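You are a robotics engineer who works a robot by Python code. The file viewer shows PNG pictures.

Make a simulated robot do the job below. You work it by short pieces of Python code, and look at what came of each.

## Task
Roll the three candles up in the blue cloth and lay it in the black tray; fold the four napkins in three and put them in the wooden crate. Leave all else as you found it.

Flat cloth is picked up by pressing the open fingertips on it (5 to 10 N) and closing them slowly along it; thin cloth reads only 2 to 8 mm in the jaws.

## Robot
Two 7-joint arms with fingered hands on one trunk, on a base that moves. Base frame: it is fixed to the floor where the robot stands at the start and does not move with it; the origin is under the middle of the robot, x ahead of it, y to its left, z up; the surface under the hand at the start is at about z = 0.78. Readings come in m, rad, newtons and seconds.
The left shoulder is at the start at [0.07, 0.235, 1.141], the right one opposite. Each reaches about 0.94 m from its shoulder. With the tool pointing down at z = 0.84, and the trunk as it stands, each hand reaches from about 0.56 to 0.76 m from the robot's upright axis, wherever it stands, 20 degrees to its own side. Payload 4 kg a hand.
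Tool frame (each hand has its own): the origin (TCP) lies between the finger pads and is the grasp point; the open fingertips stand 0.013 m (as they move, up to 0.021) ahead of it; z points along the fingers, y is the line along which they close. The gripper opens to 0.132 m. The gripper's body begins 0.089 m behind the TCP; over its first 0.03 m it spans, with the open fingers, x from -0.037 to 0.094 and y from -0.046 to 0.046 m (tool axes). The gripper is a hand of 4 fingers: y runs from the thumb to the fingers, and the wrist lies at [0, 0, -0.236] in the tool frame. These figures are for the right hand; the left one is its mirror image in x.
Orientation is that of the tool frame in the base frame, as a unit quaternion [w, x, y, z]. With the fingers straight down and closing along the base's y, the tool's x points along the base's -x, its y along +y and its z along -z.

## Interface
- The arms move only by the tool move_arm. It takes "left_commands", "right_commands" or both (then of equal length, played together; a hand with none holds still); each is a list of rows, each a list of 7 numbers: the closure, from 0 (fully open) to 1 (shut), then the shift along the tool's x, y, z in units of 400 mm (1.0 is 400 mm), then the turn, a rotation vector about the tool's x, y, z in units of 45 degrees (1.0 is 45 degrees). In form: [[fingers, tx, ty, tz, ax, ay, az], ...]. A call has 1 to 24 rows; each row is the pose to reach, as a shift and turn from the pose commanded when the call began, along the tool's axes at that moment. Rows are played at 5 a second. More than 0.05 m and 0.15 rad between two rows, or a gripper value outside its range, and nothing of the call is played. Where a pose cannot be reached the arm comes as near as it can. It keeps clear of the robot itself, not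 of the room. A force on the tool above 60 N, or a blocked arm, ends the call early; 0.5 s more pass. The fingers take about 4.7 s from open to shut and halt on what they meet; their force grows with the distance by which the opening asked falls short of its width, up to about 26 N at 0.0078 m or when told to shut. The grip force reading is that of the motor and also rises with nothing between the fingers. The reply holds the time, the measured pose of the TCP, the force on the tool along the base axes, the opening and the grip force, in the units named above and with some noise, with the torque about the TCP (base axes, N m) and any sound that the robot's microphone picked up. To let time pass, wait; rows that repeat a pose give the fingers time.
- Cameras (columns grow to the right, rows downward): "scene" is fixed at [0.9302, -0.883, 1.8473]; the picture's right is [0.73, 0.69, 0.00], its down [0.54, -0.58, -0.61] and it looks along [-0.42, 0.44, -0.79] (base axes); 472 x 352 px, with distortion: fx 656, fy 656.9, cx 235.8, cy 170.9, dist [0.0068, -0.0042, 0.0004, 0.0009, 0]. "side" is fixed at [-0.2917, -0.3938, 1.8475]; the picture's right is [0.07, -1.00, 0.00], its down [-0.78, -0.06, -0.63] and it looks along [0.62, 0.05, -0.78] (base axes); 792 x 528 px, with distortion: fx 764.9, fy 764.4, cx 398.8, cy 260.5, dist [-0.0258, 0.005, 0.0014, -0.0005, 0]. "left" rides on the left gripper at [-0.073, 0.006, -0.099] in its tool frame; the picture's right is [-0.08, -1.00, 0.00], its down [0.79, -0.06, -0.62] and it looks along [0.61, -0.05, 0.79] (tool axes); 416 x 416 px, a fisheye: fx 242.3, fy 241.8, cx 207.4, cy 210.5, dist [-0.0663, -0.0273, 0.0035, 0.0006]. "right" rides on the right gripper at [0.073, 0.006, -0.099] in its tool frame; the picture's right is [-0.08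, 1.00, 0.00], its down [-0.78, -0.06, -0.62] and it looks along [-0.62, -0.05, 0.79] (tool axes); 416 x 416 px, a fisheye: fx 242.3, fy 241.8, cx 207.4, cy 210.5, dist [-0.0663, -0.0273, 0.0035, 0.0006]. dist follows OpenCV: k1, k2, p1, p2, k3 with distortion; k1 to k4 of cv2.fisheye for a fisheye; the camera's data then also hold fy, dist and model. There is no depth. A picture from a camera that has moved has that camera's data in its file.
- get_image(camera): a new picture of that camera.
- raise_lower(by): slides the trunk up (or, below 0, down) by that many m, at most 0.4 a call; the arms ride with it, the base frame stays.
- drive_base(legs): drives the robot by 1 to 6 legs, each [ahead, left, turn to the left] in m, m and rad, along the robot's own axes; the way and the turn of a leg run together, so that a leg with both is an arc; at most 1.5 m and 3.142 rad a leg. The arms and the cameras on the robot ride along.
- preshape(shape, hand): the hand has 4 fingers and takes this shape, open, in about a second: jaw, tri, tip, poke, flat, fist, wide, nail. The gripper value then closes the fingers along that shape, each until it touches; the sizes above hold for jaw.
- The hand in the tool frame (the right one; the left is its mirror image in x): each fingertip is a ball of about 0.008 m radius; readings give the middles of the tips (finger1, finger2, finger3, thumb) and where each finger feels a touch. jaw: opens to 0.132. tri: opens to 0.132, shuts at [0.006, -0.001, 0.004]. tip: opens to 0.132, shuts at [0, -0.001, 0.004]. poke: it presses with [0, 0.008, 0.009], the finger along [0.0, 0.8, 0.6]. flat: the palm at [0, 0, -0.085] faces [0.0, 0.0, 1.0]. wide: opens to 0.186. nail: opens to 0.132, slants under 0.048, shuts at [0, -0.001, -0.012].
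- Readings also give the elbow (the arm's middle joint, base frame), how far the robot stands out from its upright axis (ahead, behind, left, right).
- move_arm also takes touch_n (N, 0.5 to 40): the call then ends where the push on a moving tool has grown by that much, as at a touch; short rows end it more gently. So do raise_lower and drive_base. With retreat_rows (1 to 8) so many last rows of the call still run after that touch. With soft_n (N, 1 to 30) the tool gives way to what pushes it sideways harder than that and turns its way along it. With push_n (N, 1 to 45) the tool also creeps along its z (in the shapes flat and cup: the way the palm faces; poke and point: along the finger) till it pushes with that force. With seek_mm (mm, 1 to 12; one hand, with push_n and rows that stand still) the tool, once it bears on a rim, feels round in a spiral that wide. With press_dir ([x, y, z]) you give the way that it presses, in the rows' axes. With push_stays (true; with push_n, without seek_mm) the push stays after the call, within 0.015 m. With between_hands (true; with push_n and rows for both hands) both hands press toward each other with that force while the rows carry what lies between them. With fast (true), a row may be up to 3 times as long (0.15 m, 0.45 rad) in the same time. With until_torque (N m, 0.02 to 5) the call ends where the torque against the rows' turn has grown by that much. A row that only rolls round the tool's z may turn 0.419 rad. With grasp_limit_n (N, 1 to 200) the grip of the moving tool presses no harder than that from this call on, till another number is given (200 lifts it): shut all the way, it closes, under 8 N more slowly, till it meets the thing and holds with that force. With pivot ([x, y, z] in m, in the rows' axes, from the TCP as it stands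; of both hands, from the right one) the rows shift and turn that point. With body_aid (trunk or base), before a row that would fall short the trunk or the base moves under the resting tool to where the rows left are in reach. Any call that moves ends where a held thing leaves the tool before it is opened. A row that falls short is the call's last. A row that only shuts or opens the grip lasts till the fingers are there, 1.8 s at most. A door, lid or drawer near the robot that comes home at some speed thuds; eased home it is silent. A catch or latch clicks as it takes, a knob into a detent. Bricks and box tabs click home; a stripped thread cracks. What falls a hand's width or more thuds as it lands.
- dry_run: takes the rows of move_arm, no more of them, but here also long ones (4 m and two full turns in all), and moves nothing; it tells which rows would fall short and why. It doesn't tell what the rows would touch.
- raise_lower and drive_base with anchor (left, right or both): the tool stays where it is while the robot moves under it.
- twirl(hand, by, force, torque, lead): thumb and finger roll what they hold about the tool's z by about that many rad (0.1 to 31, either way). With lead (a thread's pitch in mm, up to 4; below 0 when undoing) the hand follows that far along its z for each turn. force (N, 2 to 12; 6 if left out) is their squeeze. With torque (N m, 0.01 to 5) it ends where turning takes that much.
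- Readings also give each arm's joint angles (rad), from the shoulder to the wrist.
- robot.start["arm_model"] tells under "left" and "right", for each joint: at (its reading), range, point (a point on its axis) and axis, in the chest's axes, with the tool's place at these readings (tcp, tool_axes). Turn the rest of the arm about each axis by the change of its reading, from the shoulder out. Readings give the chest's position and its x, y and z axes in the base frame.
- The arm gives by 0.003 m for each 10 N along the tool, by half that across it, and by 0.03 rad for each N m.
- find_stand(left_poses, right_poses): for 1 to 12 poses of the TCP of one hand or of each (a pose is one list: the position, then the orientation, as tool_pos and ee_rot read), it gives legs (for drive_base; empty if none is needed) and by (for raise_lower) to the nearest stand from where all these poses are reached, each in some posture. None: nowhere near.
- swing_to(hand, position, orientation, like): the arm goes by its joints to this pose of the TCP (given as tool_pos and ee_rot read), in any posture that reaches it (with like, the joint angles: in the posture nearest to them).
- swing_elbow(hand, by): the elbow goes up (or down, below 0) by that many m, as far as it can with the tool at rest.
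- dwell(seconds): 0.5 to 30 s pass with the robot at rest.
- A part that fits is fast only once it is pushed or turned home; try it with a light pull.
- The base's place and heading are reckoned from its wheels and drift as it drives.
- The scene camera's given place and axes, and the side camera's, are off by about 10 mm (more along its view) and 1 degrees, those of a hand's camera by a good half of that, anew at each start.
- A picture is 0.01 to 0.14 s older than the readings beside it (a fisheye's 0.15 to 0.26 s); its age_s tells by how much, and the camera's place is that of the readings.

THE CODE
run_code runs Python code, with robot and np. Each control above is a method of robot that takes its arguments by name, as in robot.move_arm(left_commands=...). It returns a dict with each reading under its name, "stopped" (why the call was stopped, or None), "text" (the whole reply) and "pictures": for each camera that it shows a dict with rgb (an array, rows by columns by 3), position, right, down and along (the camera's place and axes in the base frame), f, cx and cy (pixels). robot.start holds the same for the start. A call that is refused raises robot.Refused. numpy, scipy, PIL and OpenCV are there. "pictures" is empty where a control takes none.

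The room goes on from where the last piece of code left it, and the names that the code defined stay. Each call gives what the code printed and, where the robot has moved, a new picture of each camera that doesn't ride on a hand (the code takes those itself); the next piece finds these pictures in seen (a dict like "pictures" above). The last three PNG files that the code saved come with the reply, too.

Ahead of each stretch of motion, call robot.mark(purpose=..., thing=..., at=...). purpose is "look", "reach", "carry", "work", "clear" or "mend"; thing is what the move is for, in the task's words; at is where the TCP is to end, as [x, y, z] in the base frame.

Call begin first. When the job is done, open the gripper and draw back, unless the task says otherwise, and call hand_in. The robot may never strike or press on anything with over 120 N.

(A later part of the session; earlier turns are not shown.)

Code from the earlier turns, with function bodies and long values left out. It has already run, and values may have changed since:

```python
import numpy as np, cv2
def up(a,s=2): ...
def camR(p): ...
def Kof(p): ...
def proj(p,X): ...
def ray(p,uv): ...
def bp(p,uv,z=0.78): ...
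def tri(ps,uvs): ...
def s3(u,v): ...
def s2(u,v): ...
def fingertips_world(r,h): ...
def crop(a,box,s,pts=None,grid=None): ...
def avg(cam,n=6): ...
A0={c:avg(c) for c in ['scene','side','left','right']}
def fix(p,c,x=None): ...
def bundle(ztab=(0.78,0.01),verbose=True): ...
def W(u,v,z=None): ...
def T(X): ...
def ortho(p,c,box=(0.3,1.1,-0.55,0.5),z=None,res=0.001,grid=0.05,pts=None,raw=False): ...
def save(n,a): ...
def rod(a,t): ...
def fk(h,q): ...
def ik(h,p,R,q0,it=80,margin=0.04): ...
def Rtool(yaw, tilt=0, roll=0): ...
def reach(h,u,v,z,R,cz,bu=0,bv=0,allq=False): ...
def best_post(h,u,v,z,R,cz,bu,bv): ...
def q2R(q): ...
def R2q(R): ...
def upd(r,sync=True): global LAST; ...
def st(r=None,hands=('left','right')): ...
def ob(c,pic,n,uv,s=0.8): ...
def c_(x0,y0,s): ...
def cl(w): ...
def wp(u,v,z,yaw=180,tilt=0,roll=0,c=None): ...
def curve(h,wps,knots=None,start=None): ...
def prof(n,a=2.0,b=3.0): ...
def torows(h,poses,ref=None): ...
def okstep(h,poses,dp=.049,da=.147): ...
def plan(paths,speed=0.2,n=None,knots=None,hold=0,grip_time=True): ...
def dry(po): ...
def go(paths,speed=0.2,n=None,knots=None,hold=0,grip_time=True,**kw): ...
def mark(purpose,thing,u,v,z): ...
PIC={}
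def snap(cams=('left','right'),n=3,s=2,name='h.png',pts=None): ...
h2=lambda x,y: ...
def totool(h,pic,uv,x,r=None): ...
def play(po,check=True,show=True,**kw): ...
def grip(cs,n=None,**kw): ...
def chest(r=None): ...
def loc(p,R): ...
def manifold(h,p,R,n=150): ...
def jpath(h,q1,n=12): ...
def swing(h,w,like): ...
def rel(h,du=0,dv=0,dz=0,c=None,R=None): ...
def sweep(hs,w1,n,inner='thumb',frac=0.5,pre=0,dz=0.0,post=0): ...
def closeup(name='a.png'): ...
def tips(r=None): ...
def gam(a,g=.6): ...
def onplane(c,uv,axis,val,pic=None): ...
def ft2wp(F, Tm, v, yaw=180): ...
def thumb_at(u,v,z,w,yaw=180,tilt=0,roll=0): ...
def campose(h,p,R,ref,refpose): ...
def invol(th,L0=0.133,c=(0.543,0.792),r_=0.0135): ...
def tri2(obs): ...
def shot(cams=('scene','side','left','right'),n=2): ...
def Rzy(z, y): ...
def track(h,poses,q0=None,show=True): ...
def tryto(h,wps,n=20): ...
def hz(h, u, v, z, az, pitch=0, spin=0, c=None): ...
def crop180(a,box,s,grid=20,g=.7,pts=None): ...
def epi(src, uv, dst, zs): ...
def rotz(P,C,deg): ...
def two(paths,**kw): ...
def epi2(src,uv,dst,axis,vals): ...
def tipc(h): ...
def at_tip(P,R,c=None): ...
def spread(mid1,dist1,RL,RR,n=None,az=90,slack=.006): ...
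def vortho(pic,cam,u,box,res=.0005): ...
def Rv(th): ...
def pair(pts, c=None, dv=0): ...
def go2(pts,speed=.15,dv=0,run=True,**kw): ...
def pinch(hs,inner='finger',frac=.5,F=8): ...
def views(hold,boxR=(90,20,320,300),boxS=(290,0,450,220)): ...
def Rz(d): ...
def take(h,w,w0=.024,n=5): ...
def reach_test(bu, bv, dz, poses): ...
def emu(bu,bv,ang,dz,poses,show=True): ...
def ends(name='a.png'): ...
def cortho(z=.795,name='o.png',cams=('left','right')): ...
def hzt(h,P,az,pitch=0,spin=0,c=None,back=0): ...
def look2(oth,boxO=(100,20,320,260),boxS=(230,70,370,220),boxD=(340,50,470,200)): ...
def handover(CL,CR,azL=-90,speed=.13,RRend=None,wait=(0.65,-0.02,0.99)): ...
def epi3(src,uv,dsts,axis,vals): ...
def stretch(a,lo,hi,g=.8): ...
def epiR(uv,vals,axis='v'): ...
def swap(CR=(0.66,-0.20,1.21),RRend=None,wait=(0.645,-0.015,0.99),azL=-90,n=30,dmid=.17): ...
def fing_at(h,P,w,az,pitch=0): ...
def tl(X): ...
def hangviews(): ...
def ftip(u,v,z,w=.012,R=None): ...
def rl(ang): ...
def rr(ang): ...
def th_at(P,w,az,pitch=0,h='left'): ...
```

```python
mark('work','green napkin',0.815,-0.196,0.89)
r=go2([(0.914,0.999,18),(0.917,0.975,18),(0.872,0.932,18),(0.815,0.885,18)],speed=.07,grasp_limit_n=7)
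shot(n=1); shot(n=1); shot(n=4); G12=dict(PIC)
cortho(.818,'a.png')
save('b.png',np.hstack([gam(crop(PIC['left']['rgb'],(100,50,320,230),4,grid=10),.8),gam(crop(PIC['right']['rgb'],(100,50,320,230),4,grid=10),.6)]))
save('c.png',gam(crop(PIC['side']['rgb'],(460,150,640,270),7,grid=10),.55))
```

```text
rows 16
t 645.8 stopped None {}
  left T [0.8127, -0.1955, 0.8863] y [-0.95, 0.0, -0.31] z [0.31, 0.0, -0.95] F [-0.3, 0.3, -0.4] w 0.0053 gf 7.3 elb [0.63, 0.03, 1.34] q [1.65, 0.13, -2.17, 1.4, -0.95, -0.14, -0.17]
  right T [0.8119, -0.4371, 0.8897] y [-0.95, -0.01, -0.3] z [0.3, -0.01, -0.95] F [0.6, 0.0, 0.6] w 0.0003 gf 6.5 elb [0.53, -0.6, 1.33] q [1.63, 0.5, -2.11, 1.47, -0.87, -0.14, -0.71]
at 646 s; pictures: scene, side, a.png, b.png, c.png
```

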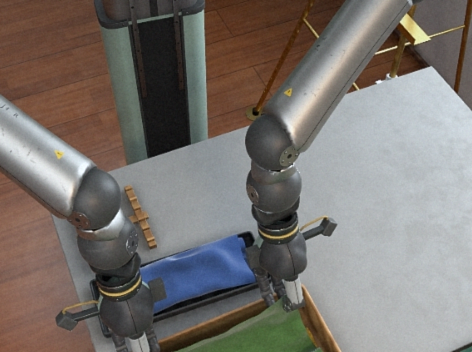

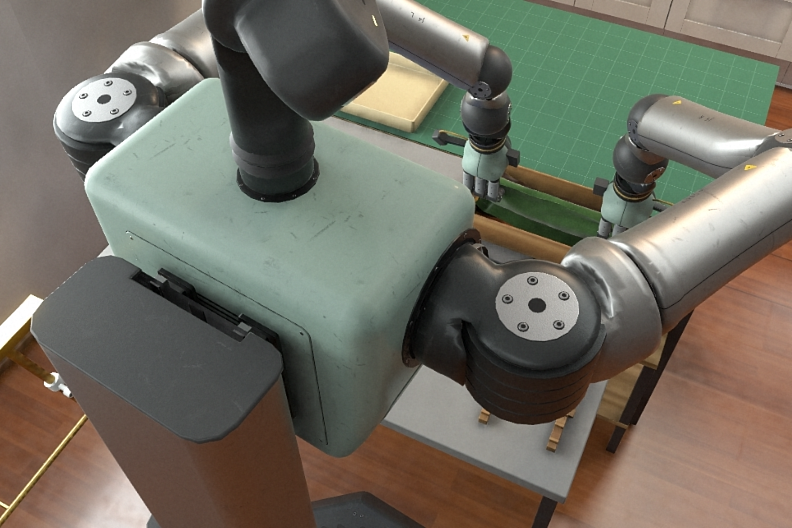

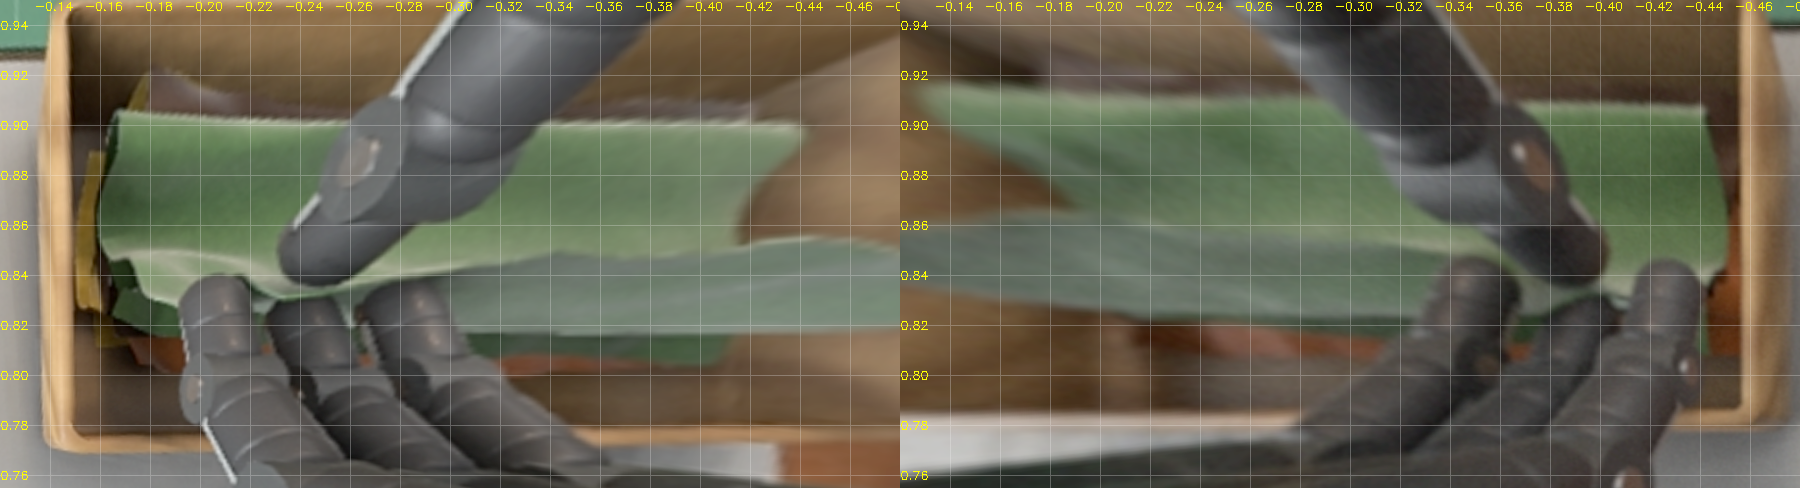

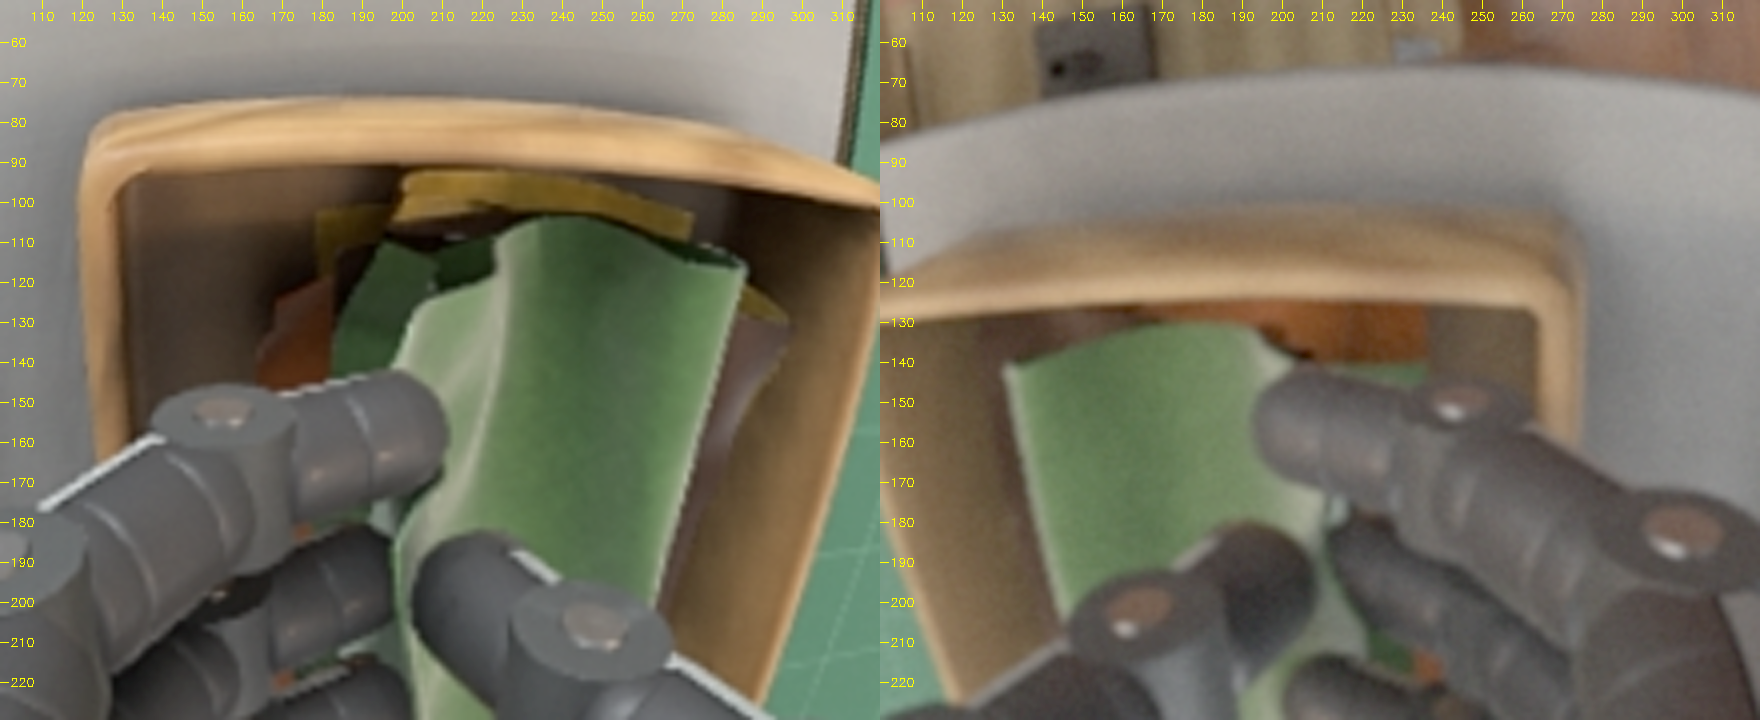

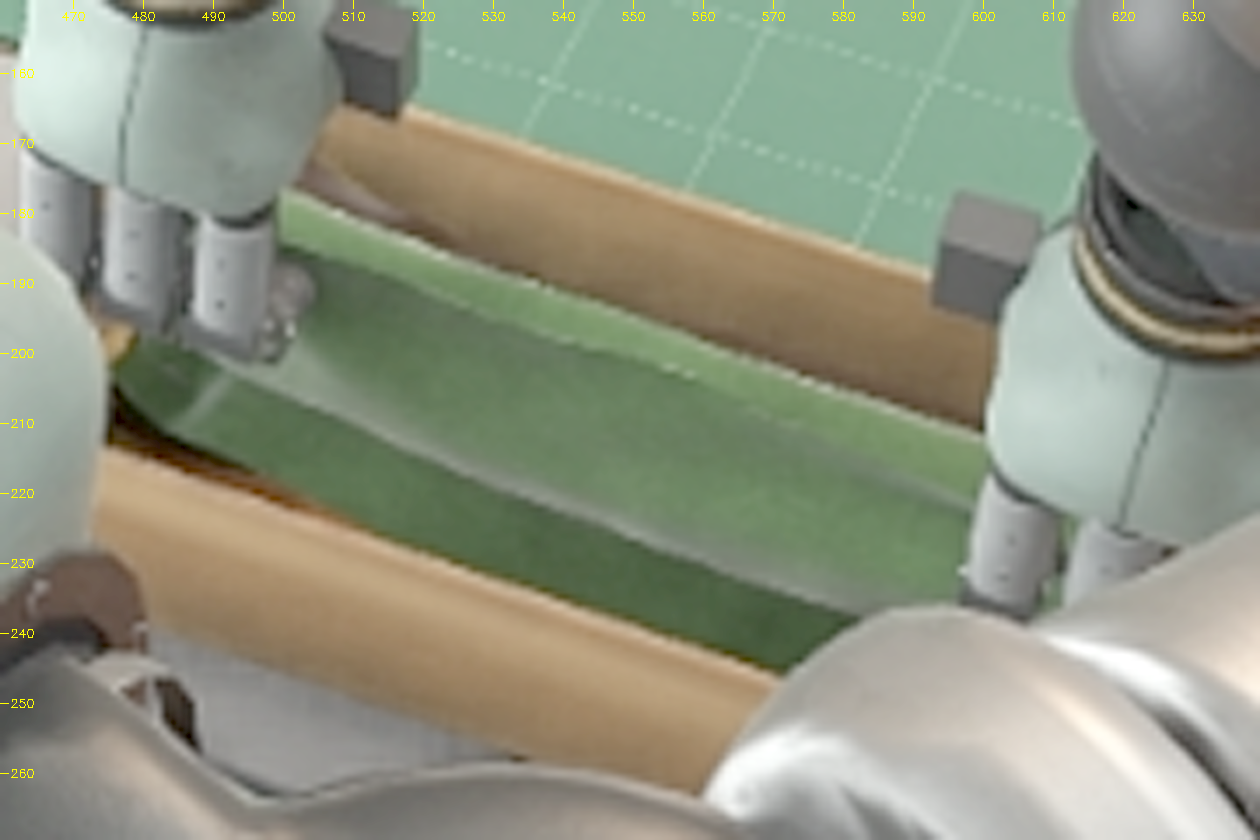

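```python
mark('work','green napkin',0.853,-0.196,0.864)
r=go2([(0.799,0.881,18),(0.801,0.870,15),(0.828,0.864,11),(0.853,0.859,7)],speed=.055,grasp_limit_n=7)
shot(n=1); shot(n=1); shot(n=4); G13=dict(PIC)
cortho(.82,'a.png')
save('b.png',np.hstack([gam(crop(PIC['left']['rgb'],(80,60,320,260),4,grid=10),.8),gam(crop(PIC['right']['rgb'],(100,60,340,260),4,grid=10),.6)]))
save('c.png',gam(crop(PIC['side']['rgb'],(460,150,640,270),7,grid=10),.55))
```

```text
rows 10
t 649.1 stopped None {}
  left T [0.8526, -0.1963, 0.8608] y [-0.99, 0.0, -0.12] z [0.12, 0.0, -0.99] F [-0.2, 0.0, -0.2] w 0.0053 gf 7.0 elb [0.62, -0.02, 1.3] q [1.55, -0.01, -2.21, 0.92, -0.98, 0.23, -0.42]
  right T [0.8515, -0.4376, 0.8638] y [-0.99, -0.01, -0.12] z [0.12, -0.0, -0.99] F [0.4, -0.1, 0.5] w 0.0003 gf 6.6 elb [0.56, -0.52, 1.3] q [1.54, 0.26, -2.14, 0.95, -0.97, 0.21, -0.88]
at 649 s; pictures: scene, side, a.png, b.png, c.png
```

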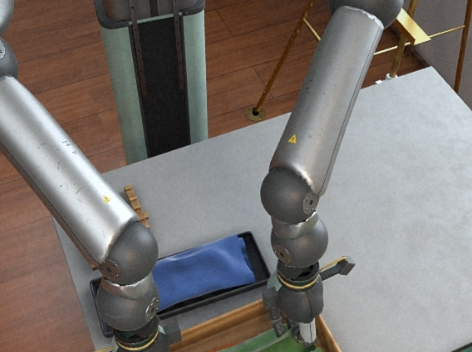

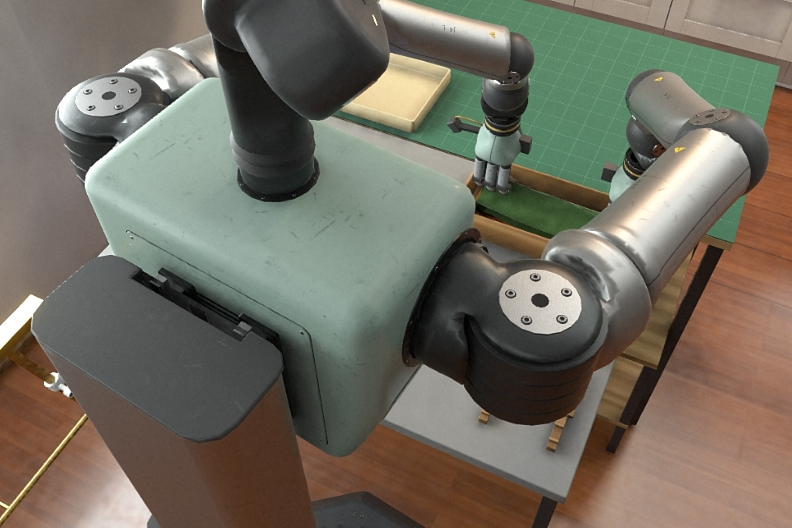

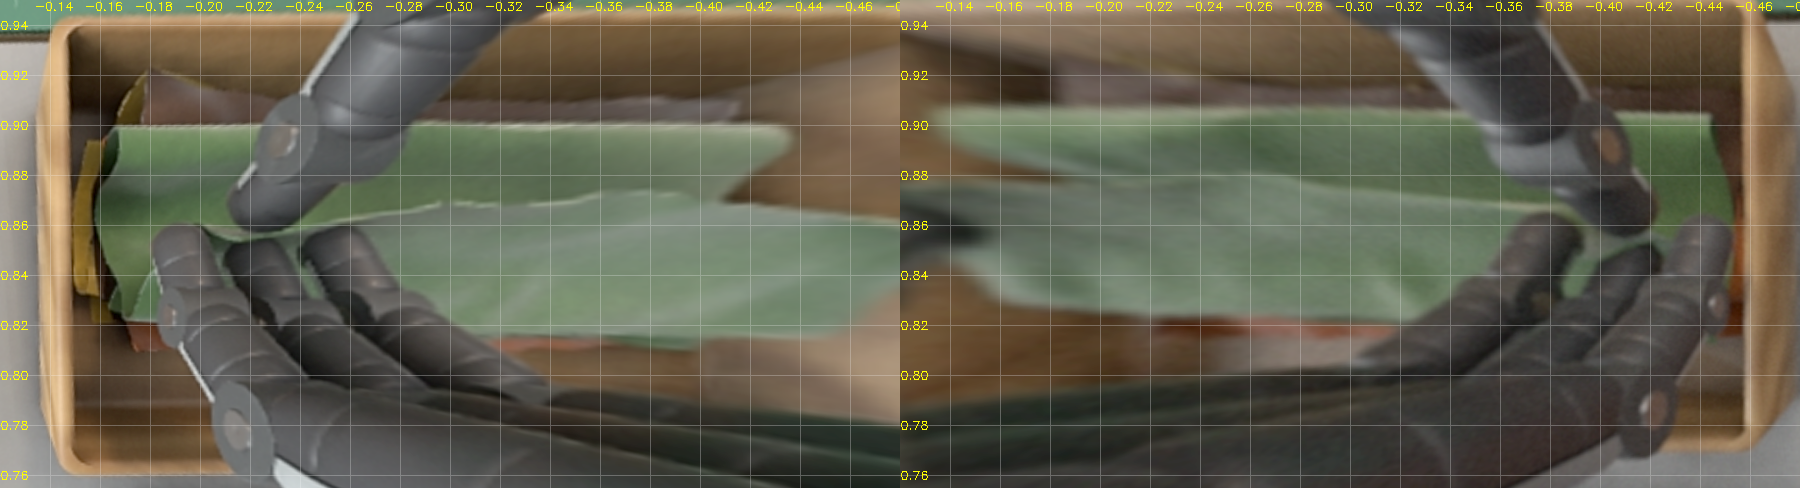

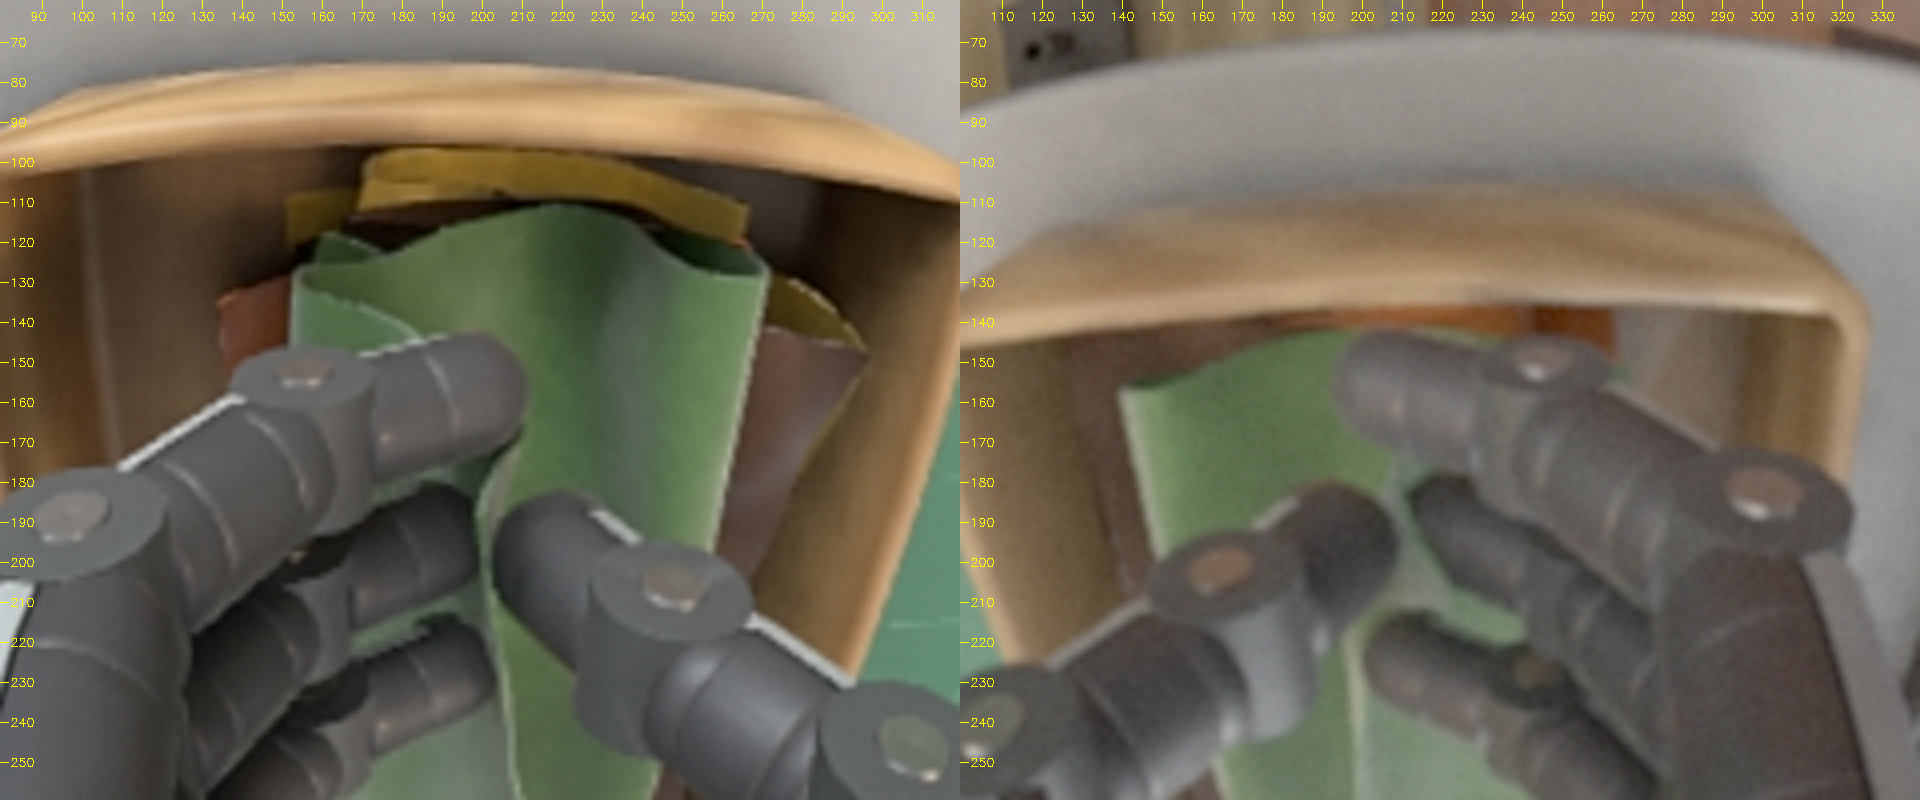

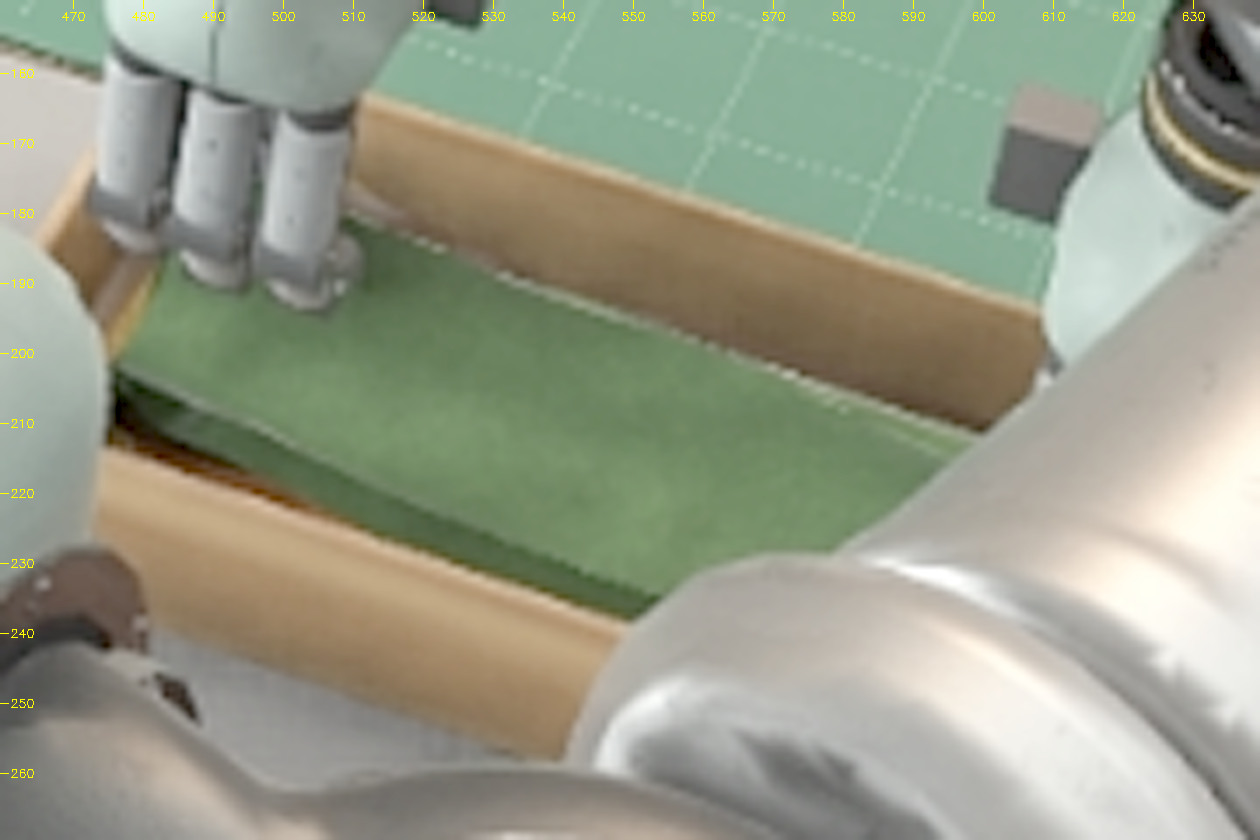

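```python
mark('clear','green napkin',0.878,-0.196,0.955)
pts=[(0.859,0.858,5,1.0),(0.865,0.857,3,1.0),(0.869,0.857,2,cl(.006)),(0.873,0.857,1,cl(.012)),(0.877,0.858,1,cl(.018)),(0.881,0.861,2,cl(.024)),(0.884,0.867,3,cl(.030)),(0.885,0.878,5,cl(.036)),(0.884,0.897,7,cl(.041)),(0.881,0.92,9,cl(.046)),(0.877,0.94,10,cl(.051)),(0.875,0.95,10,cl(.056))]
r=play(pair(pts),grasp_limit_n=7)
shot(n=1); shot(n=1); shot(n=4); G14=dict(PIC)
cortho(.822,'a.png')
save('b.png',np.hstack([gam(crop(PIC['left']['rgb'],(60,50,300,310),4,grid=10),.8),gam(crop(PIC['right']['rgb'],(120,50,360,310),4,grid=10),.6)]))
save('c.png',gam(crop(PIC['side']['rgb'],(460,140,660,280),7,grid=10),.55))
```

```text
rows 12
t 652.4 stopped None {}
  left T [0.8745, -0.1964, 0.9521] y [-0.99, 0.0, -0.17] z [0.17, 0.0, -0.99] F [0.1, 0.6, -0.1] w 0.0546 gf 0.0 elb [0.62, 0.0, 1.34] q [1.7, 0.05, -2.09, 1.01, -1.11, 0.22, -0.44]
  right T [0.8732, -0.4371, 0.9547] y [-0.99, -0.0, -0.17] z [0.17, -0.01, -0.98] F [-0.1, -0.1, 0.7] w 0.0539 gf 0.0 elb [0.56, -0.53, 1.34] q [1.69, 0.3, -2.04, 1.02, -1.11, 0.2, -0.9]
at 652 s; pictures: scene, side, a.png, b.png, c.png
```

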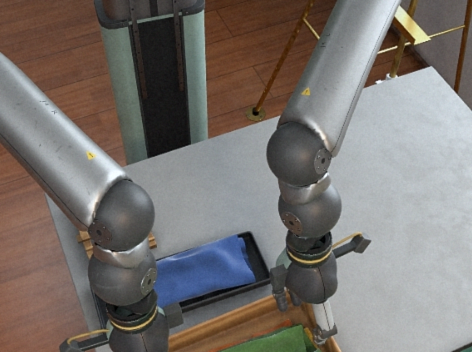

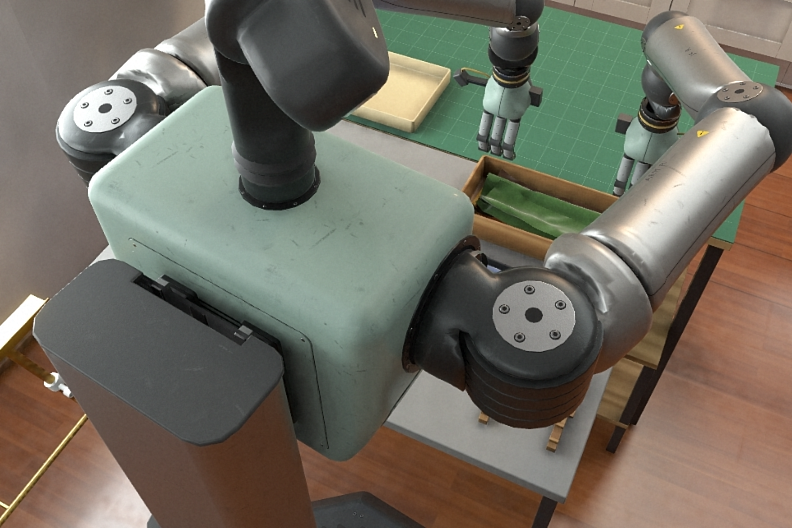

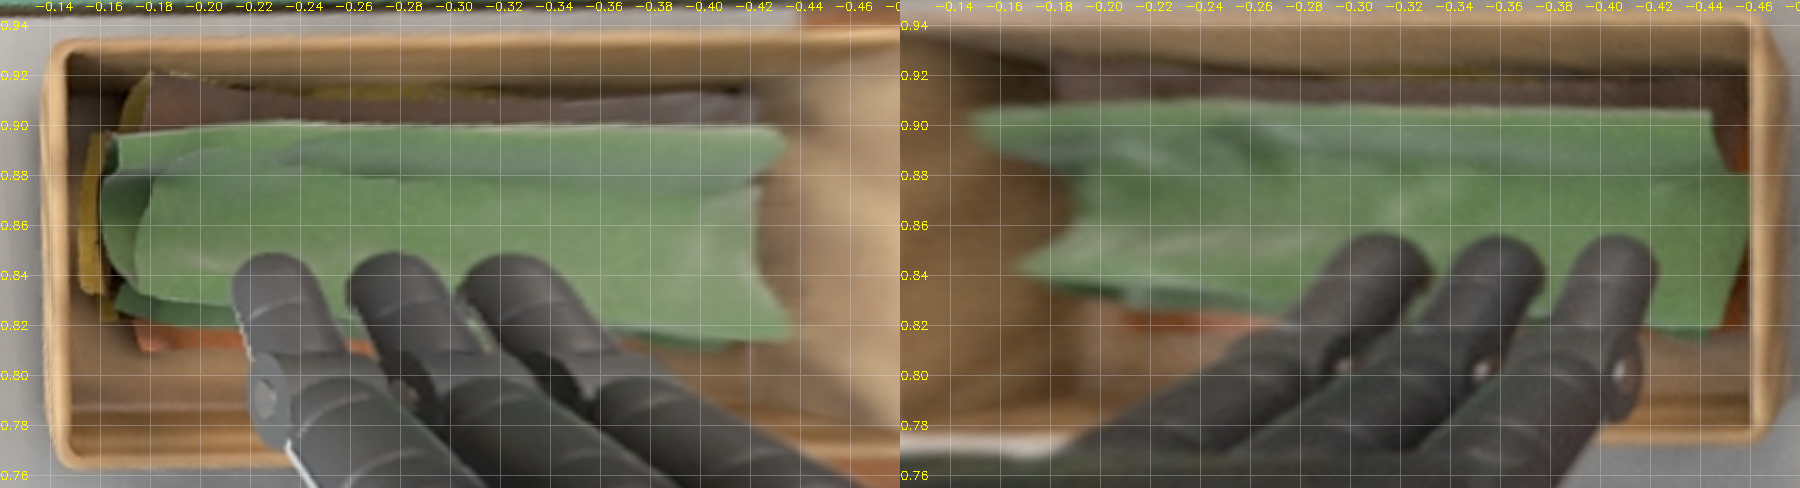

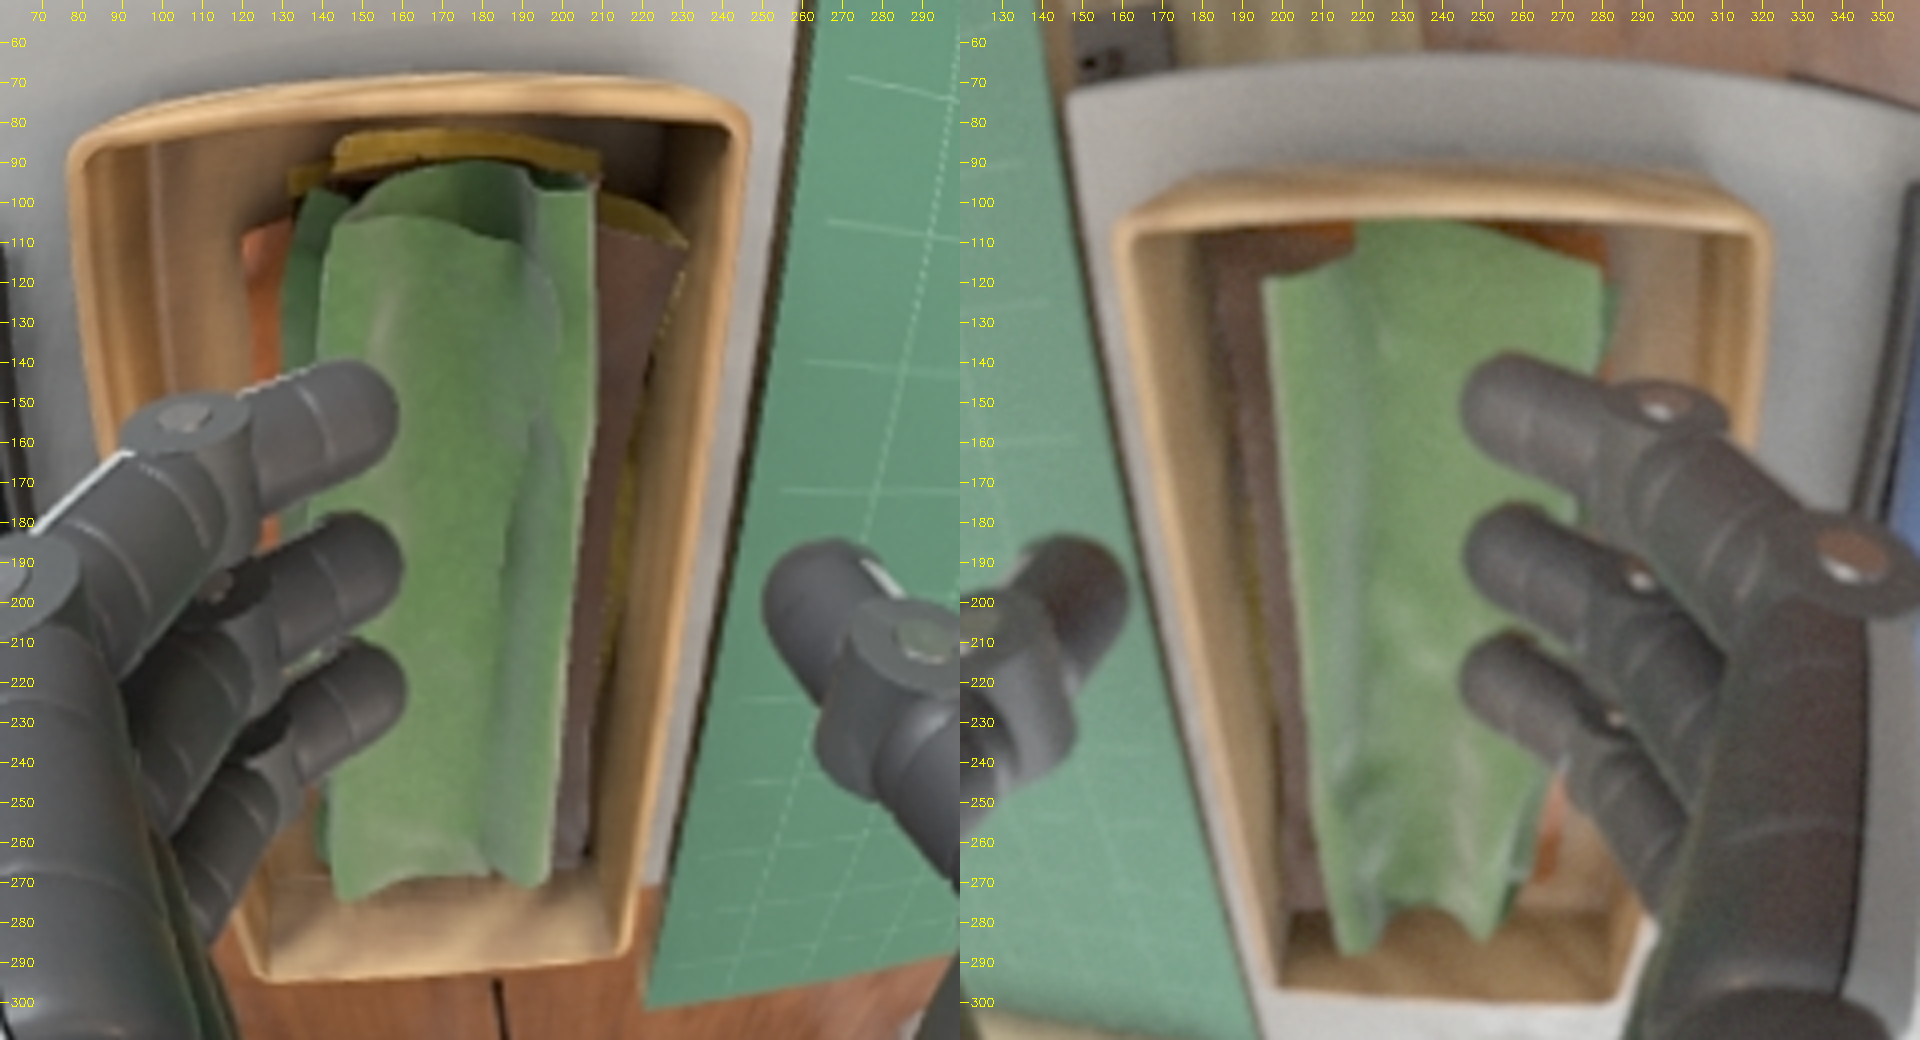

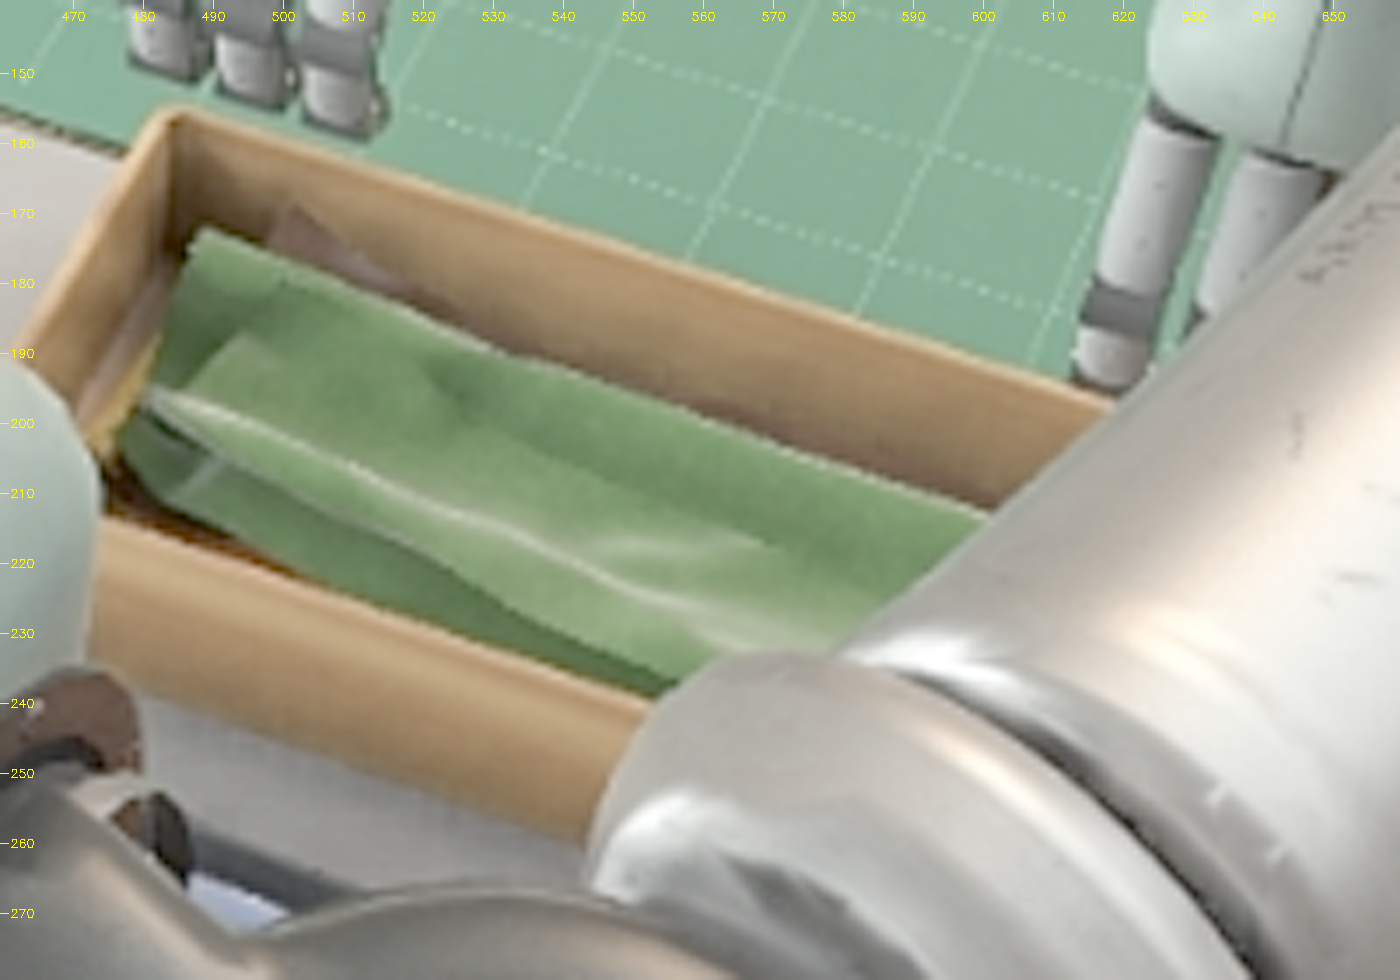

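```python
shot(n=14); G15=dict(PIC)
save('a.png',np.hstack([stretch(crop(PIC['left']['rgb'],(115,75,235,195),8,grid=10),30,200,.9),stretch(crop(PIC['right']['rgb'],(180,90,300,210),8,grid=10),30,170,.9)]))
save('c.png',stretch(crop(PIC['side']['rgb'],(465,160,605,250),12,grid=10),20,170,.8))
for n_,a,b in (('fold1',(208,97),(488,172.5)),('fold2',(143,106),(480,196)),('topcorner',(187,110),(494,187.5)),('botcorner',(137,97),(477,200))):
    print(n_,tri2([(PIC['left'],'left',a),(PIC['side'],'side',b)]))
```

```text
fold1 (array([ 0.8927, -0.1629,  0.8365]), [0.0011, 0.0011])
fold2 (array([ 0.833 , -0.1721,  0.8317]), [0.0015, 0.0015])
topcorner (array([ 0.8767, -0.1821,  0.8188]), [0.0001, 0.0001])
botcorner (array([ 0.8274, -0.1665,  0.8231]), [0.001, 0.001])
at 652 s; pictures: a.png, c.png
```

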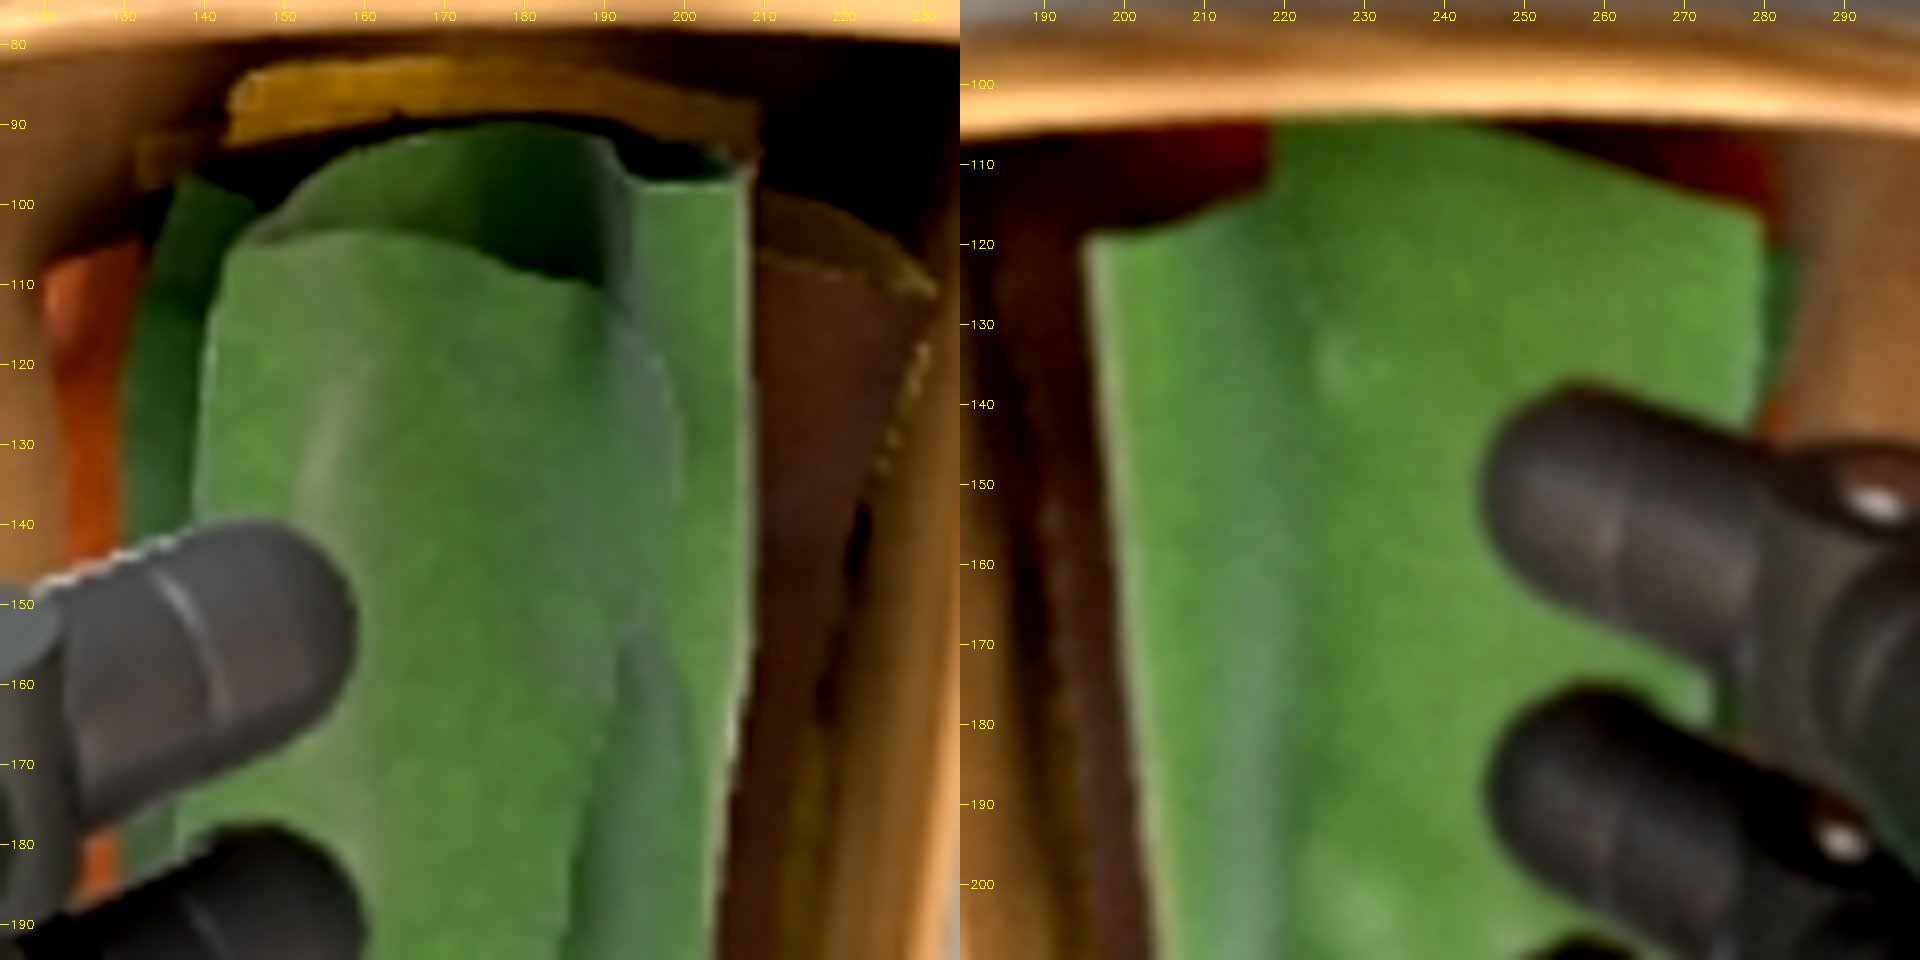

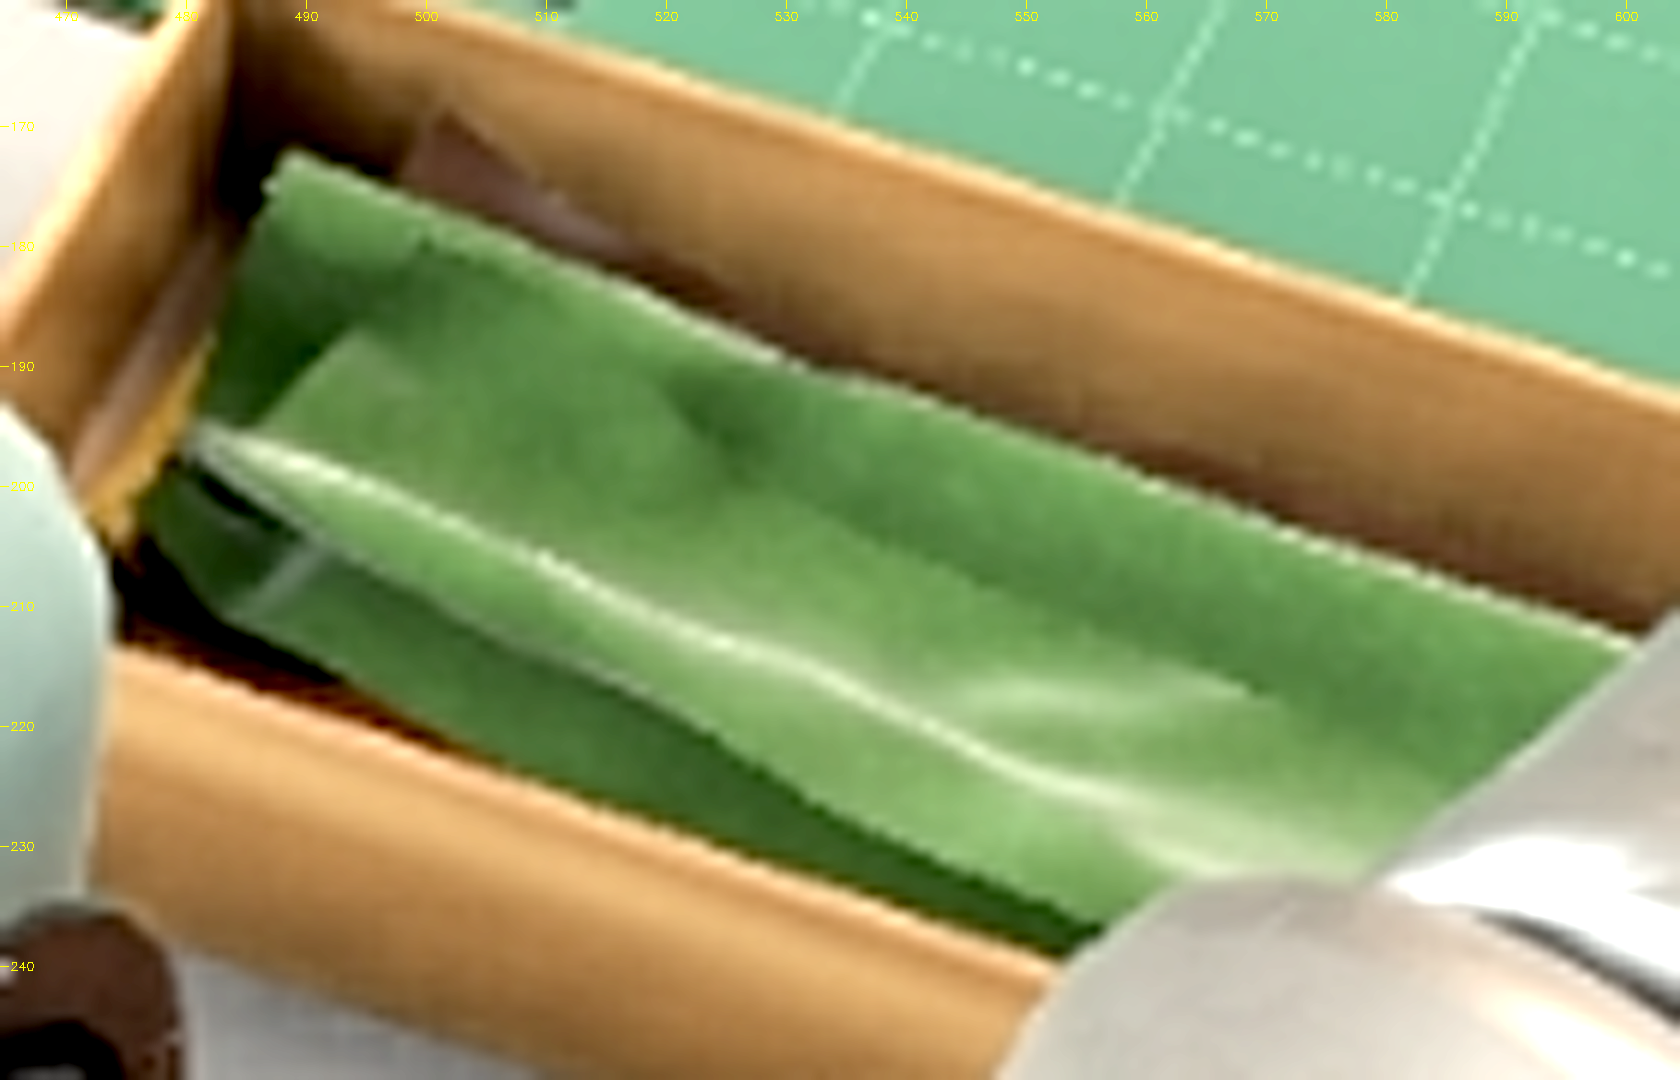

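```python
RF=Rv(14)@Rtool(180)
po=two({'left':[(W(0.82,-0.18,1.01),Rv(12)@Rtool(180),cl(.085)),(W(0.68,-0.11,1.05),RF,0.0)],'right':[(W(0.82,-0.45,1.01),Rv(12)@Rtool(180),cl(.085)),(W(0.68,-0.49,1.05),RF,0.0)]},speed=.12)
mark('clear','green napkin',0.68,-0.11,1.05)
r=play(po,grasp_limit_n=200)
shot(n=1); shot(n=1); shot(n=6); GF=dict(PIC)
save('a.png',np.hstack([up(gam(PIC['left']['rgb'],.75),2),up(gam(PIC['right']['rgb'],.6),2)]))
save('b.png',np.hstack([up(A0['scene']['rgb'],2),up(PIC['scene']['rgb'],2)]))
save('c.png',up(PIC['side']['rgb'],2))
```

```text
rows 14 True
left err 0.0002 margin 0.15 q [ 1.97  0.52 -1.9   2.13 -1.31 -0.02  0.12] elb [0.59 0.16 1.43]
right err 0.0002 margin 0.18 q [ 1.96  0.92 -1.94  2.05 -1.28 -0.03 -0.57] elb [ 0.42 -0.7   1.39]
rows 14
t 655.8 stopped None {}
  left T [0.6801, -0.11, 1.0475] y [-0.97, 0.0, -0.24] z [0.24, 0.0, -0.97] F [0.2, 0.5, 0.1] w 0.1169 gf 0.0 elb [0.58, 0.16, 1.44] q [2.02, 0.51, -1.96, 2.14, -1.25, -0.01, 0.13]
  right T [0.6794, -0.4908, 1.0508] y [-0.97, -0.01, -0.23] z [0.23, -0.01, -0.97] F [0.6, -0.3, 0.4] w 0.1193 gf 0.0 elb [0.42, -0.7, 1.4] q [1.99, 0.91, -1.97, 2.05, -1.28, -0.01, -0.56]
at 656 s; pictures: scene, side, a.png, b.png, c.png
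```

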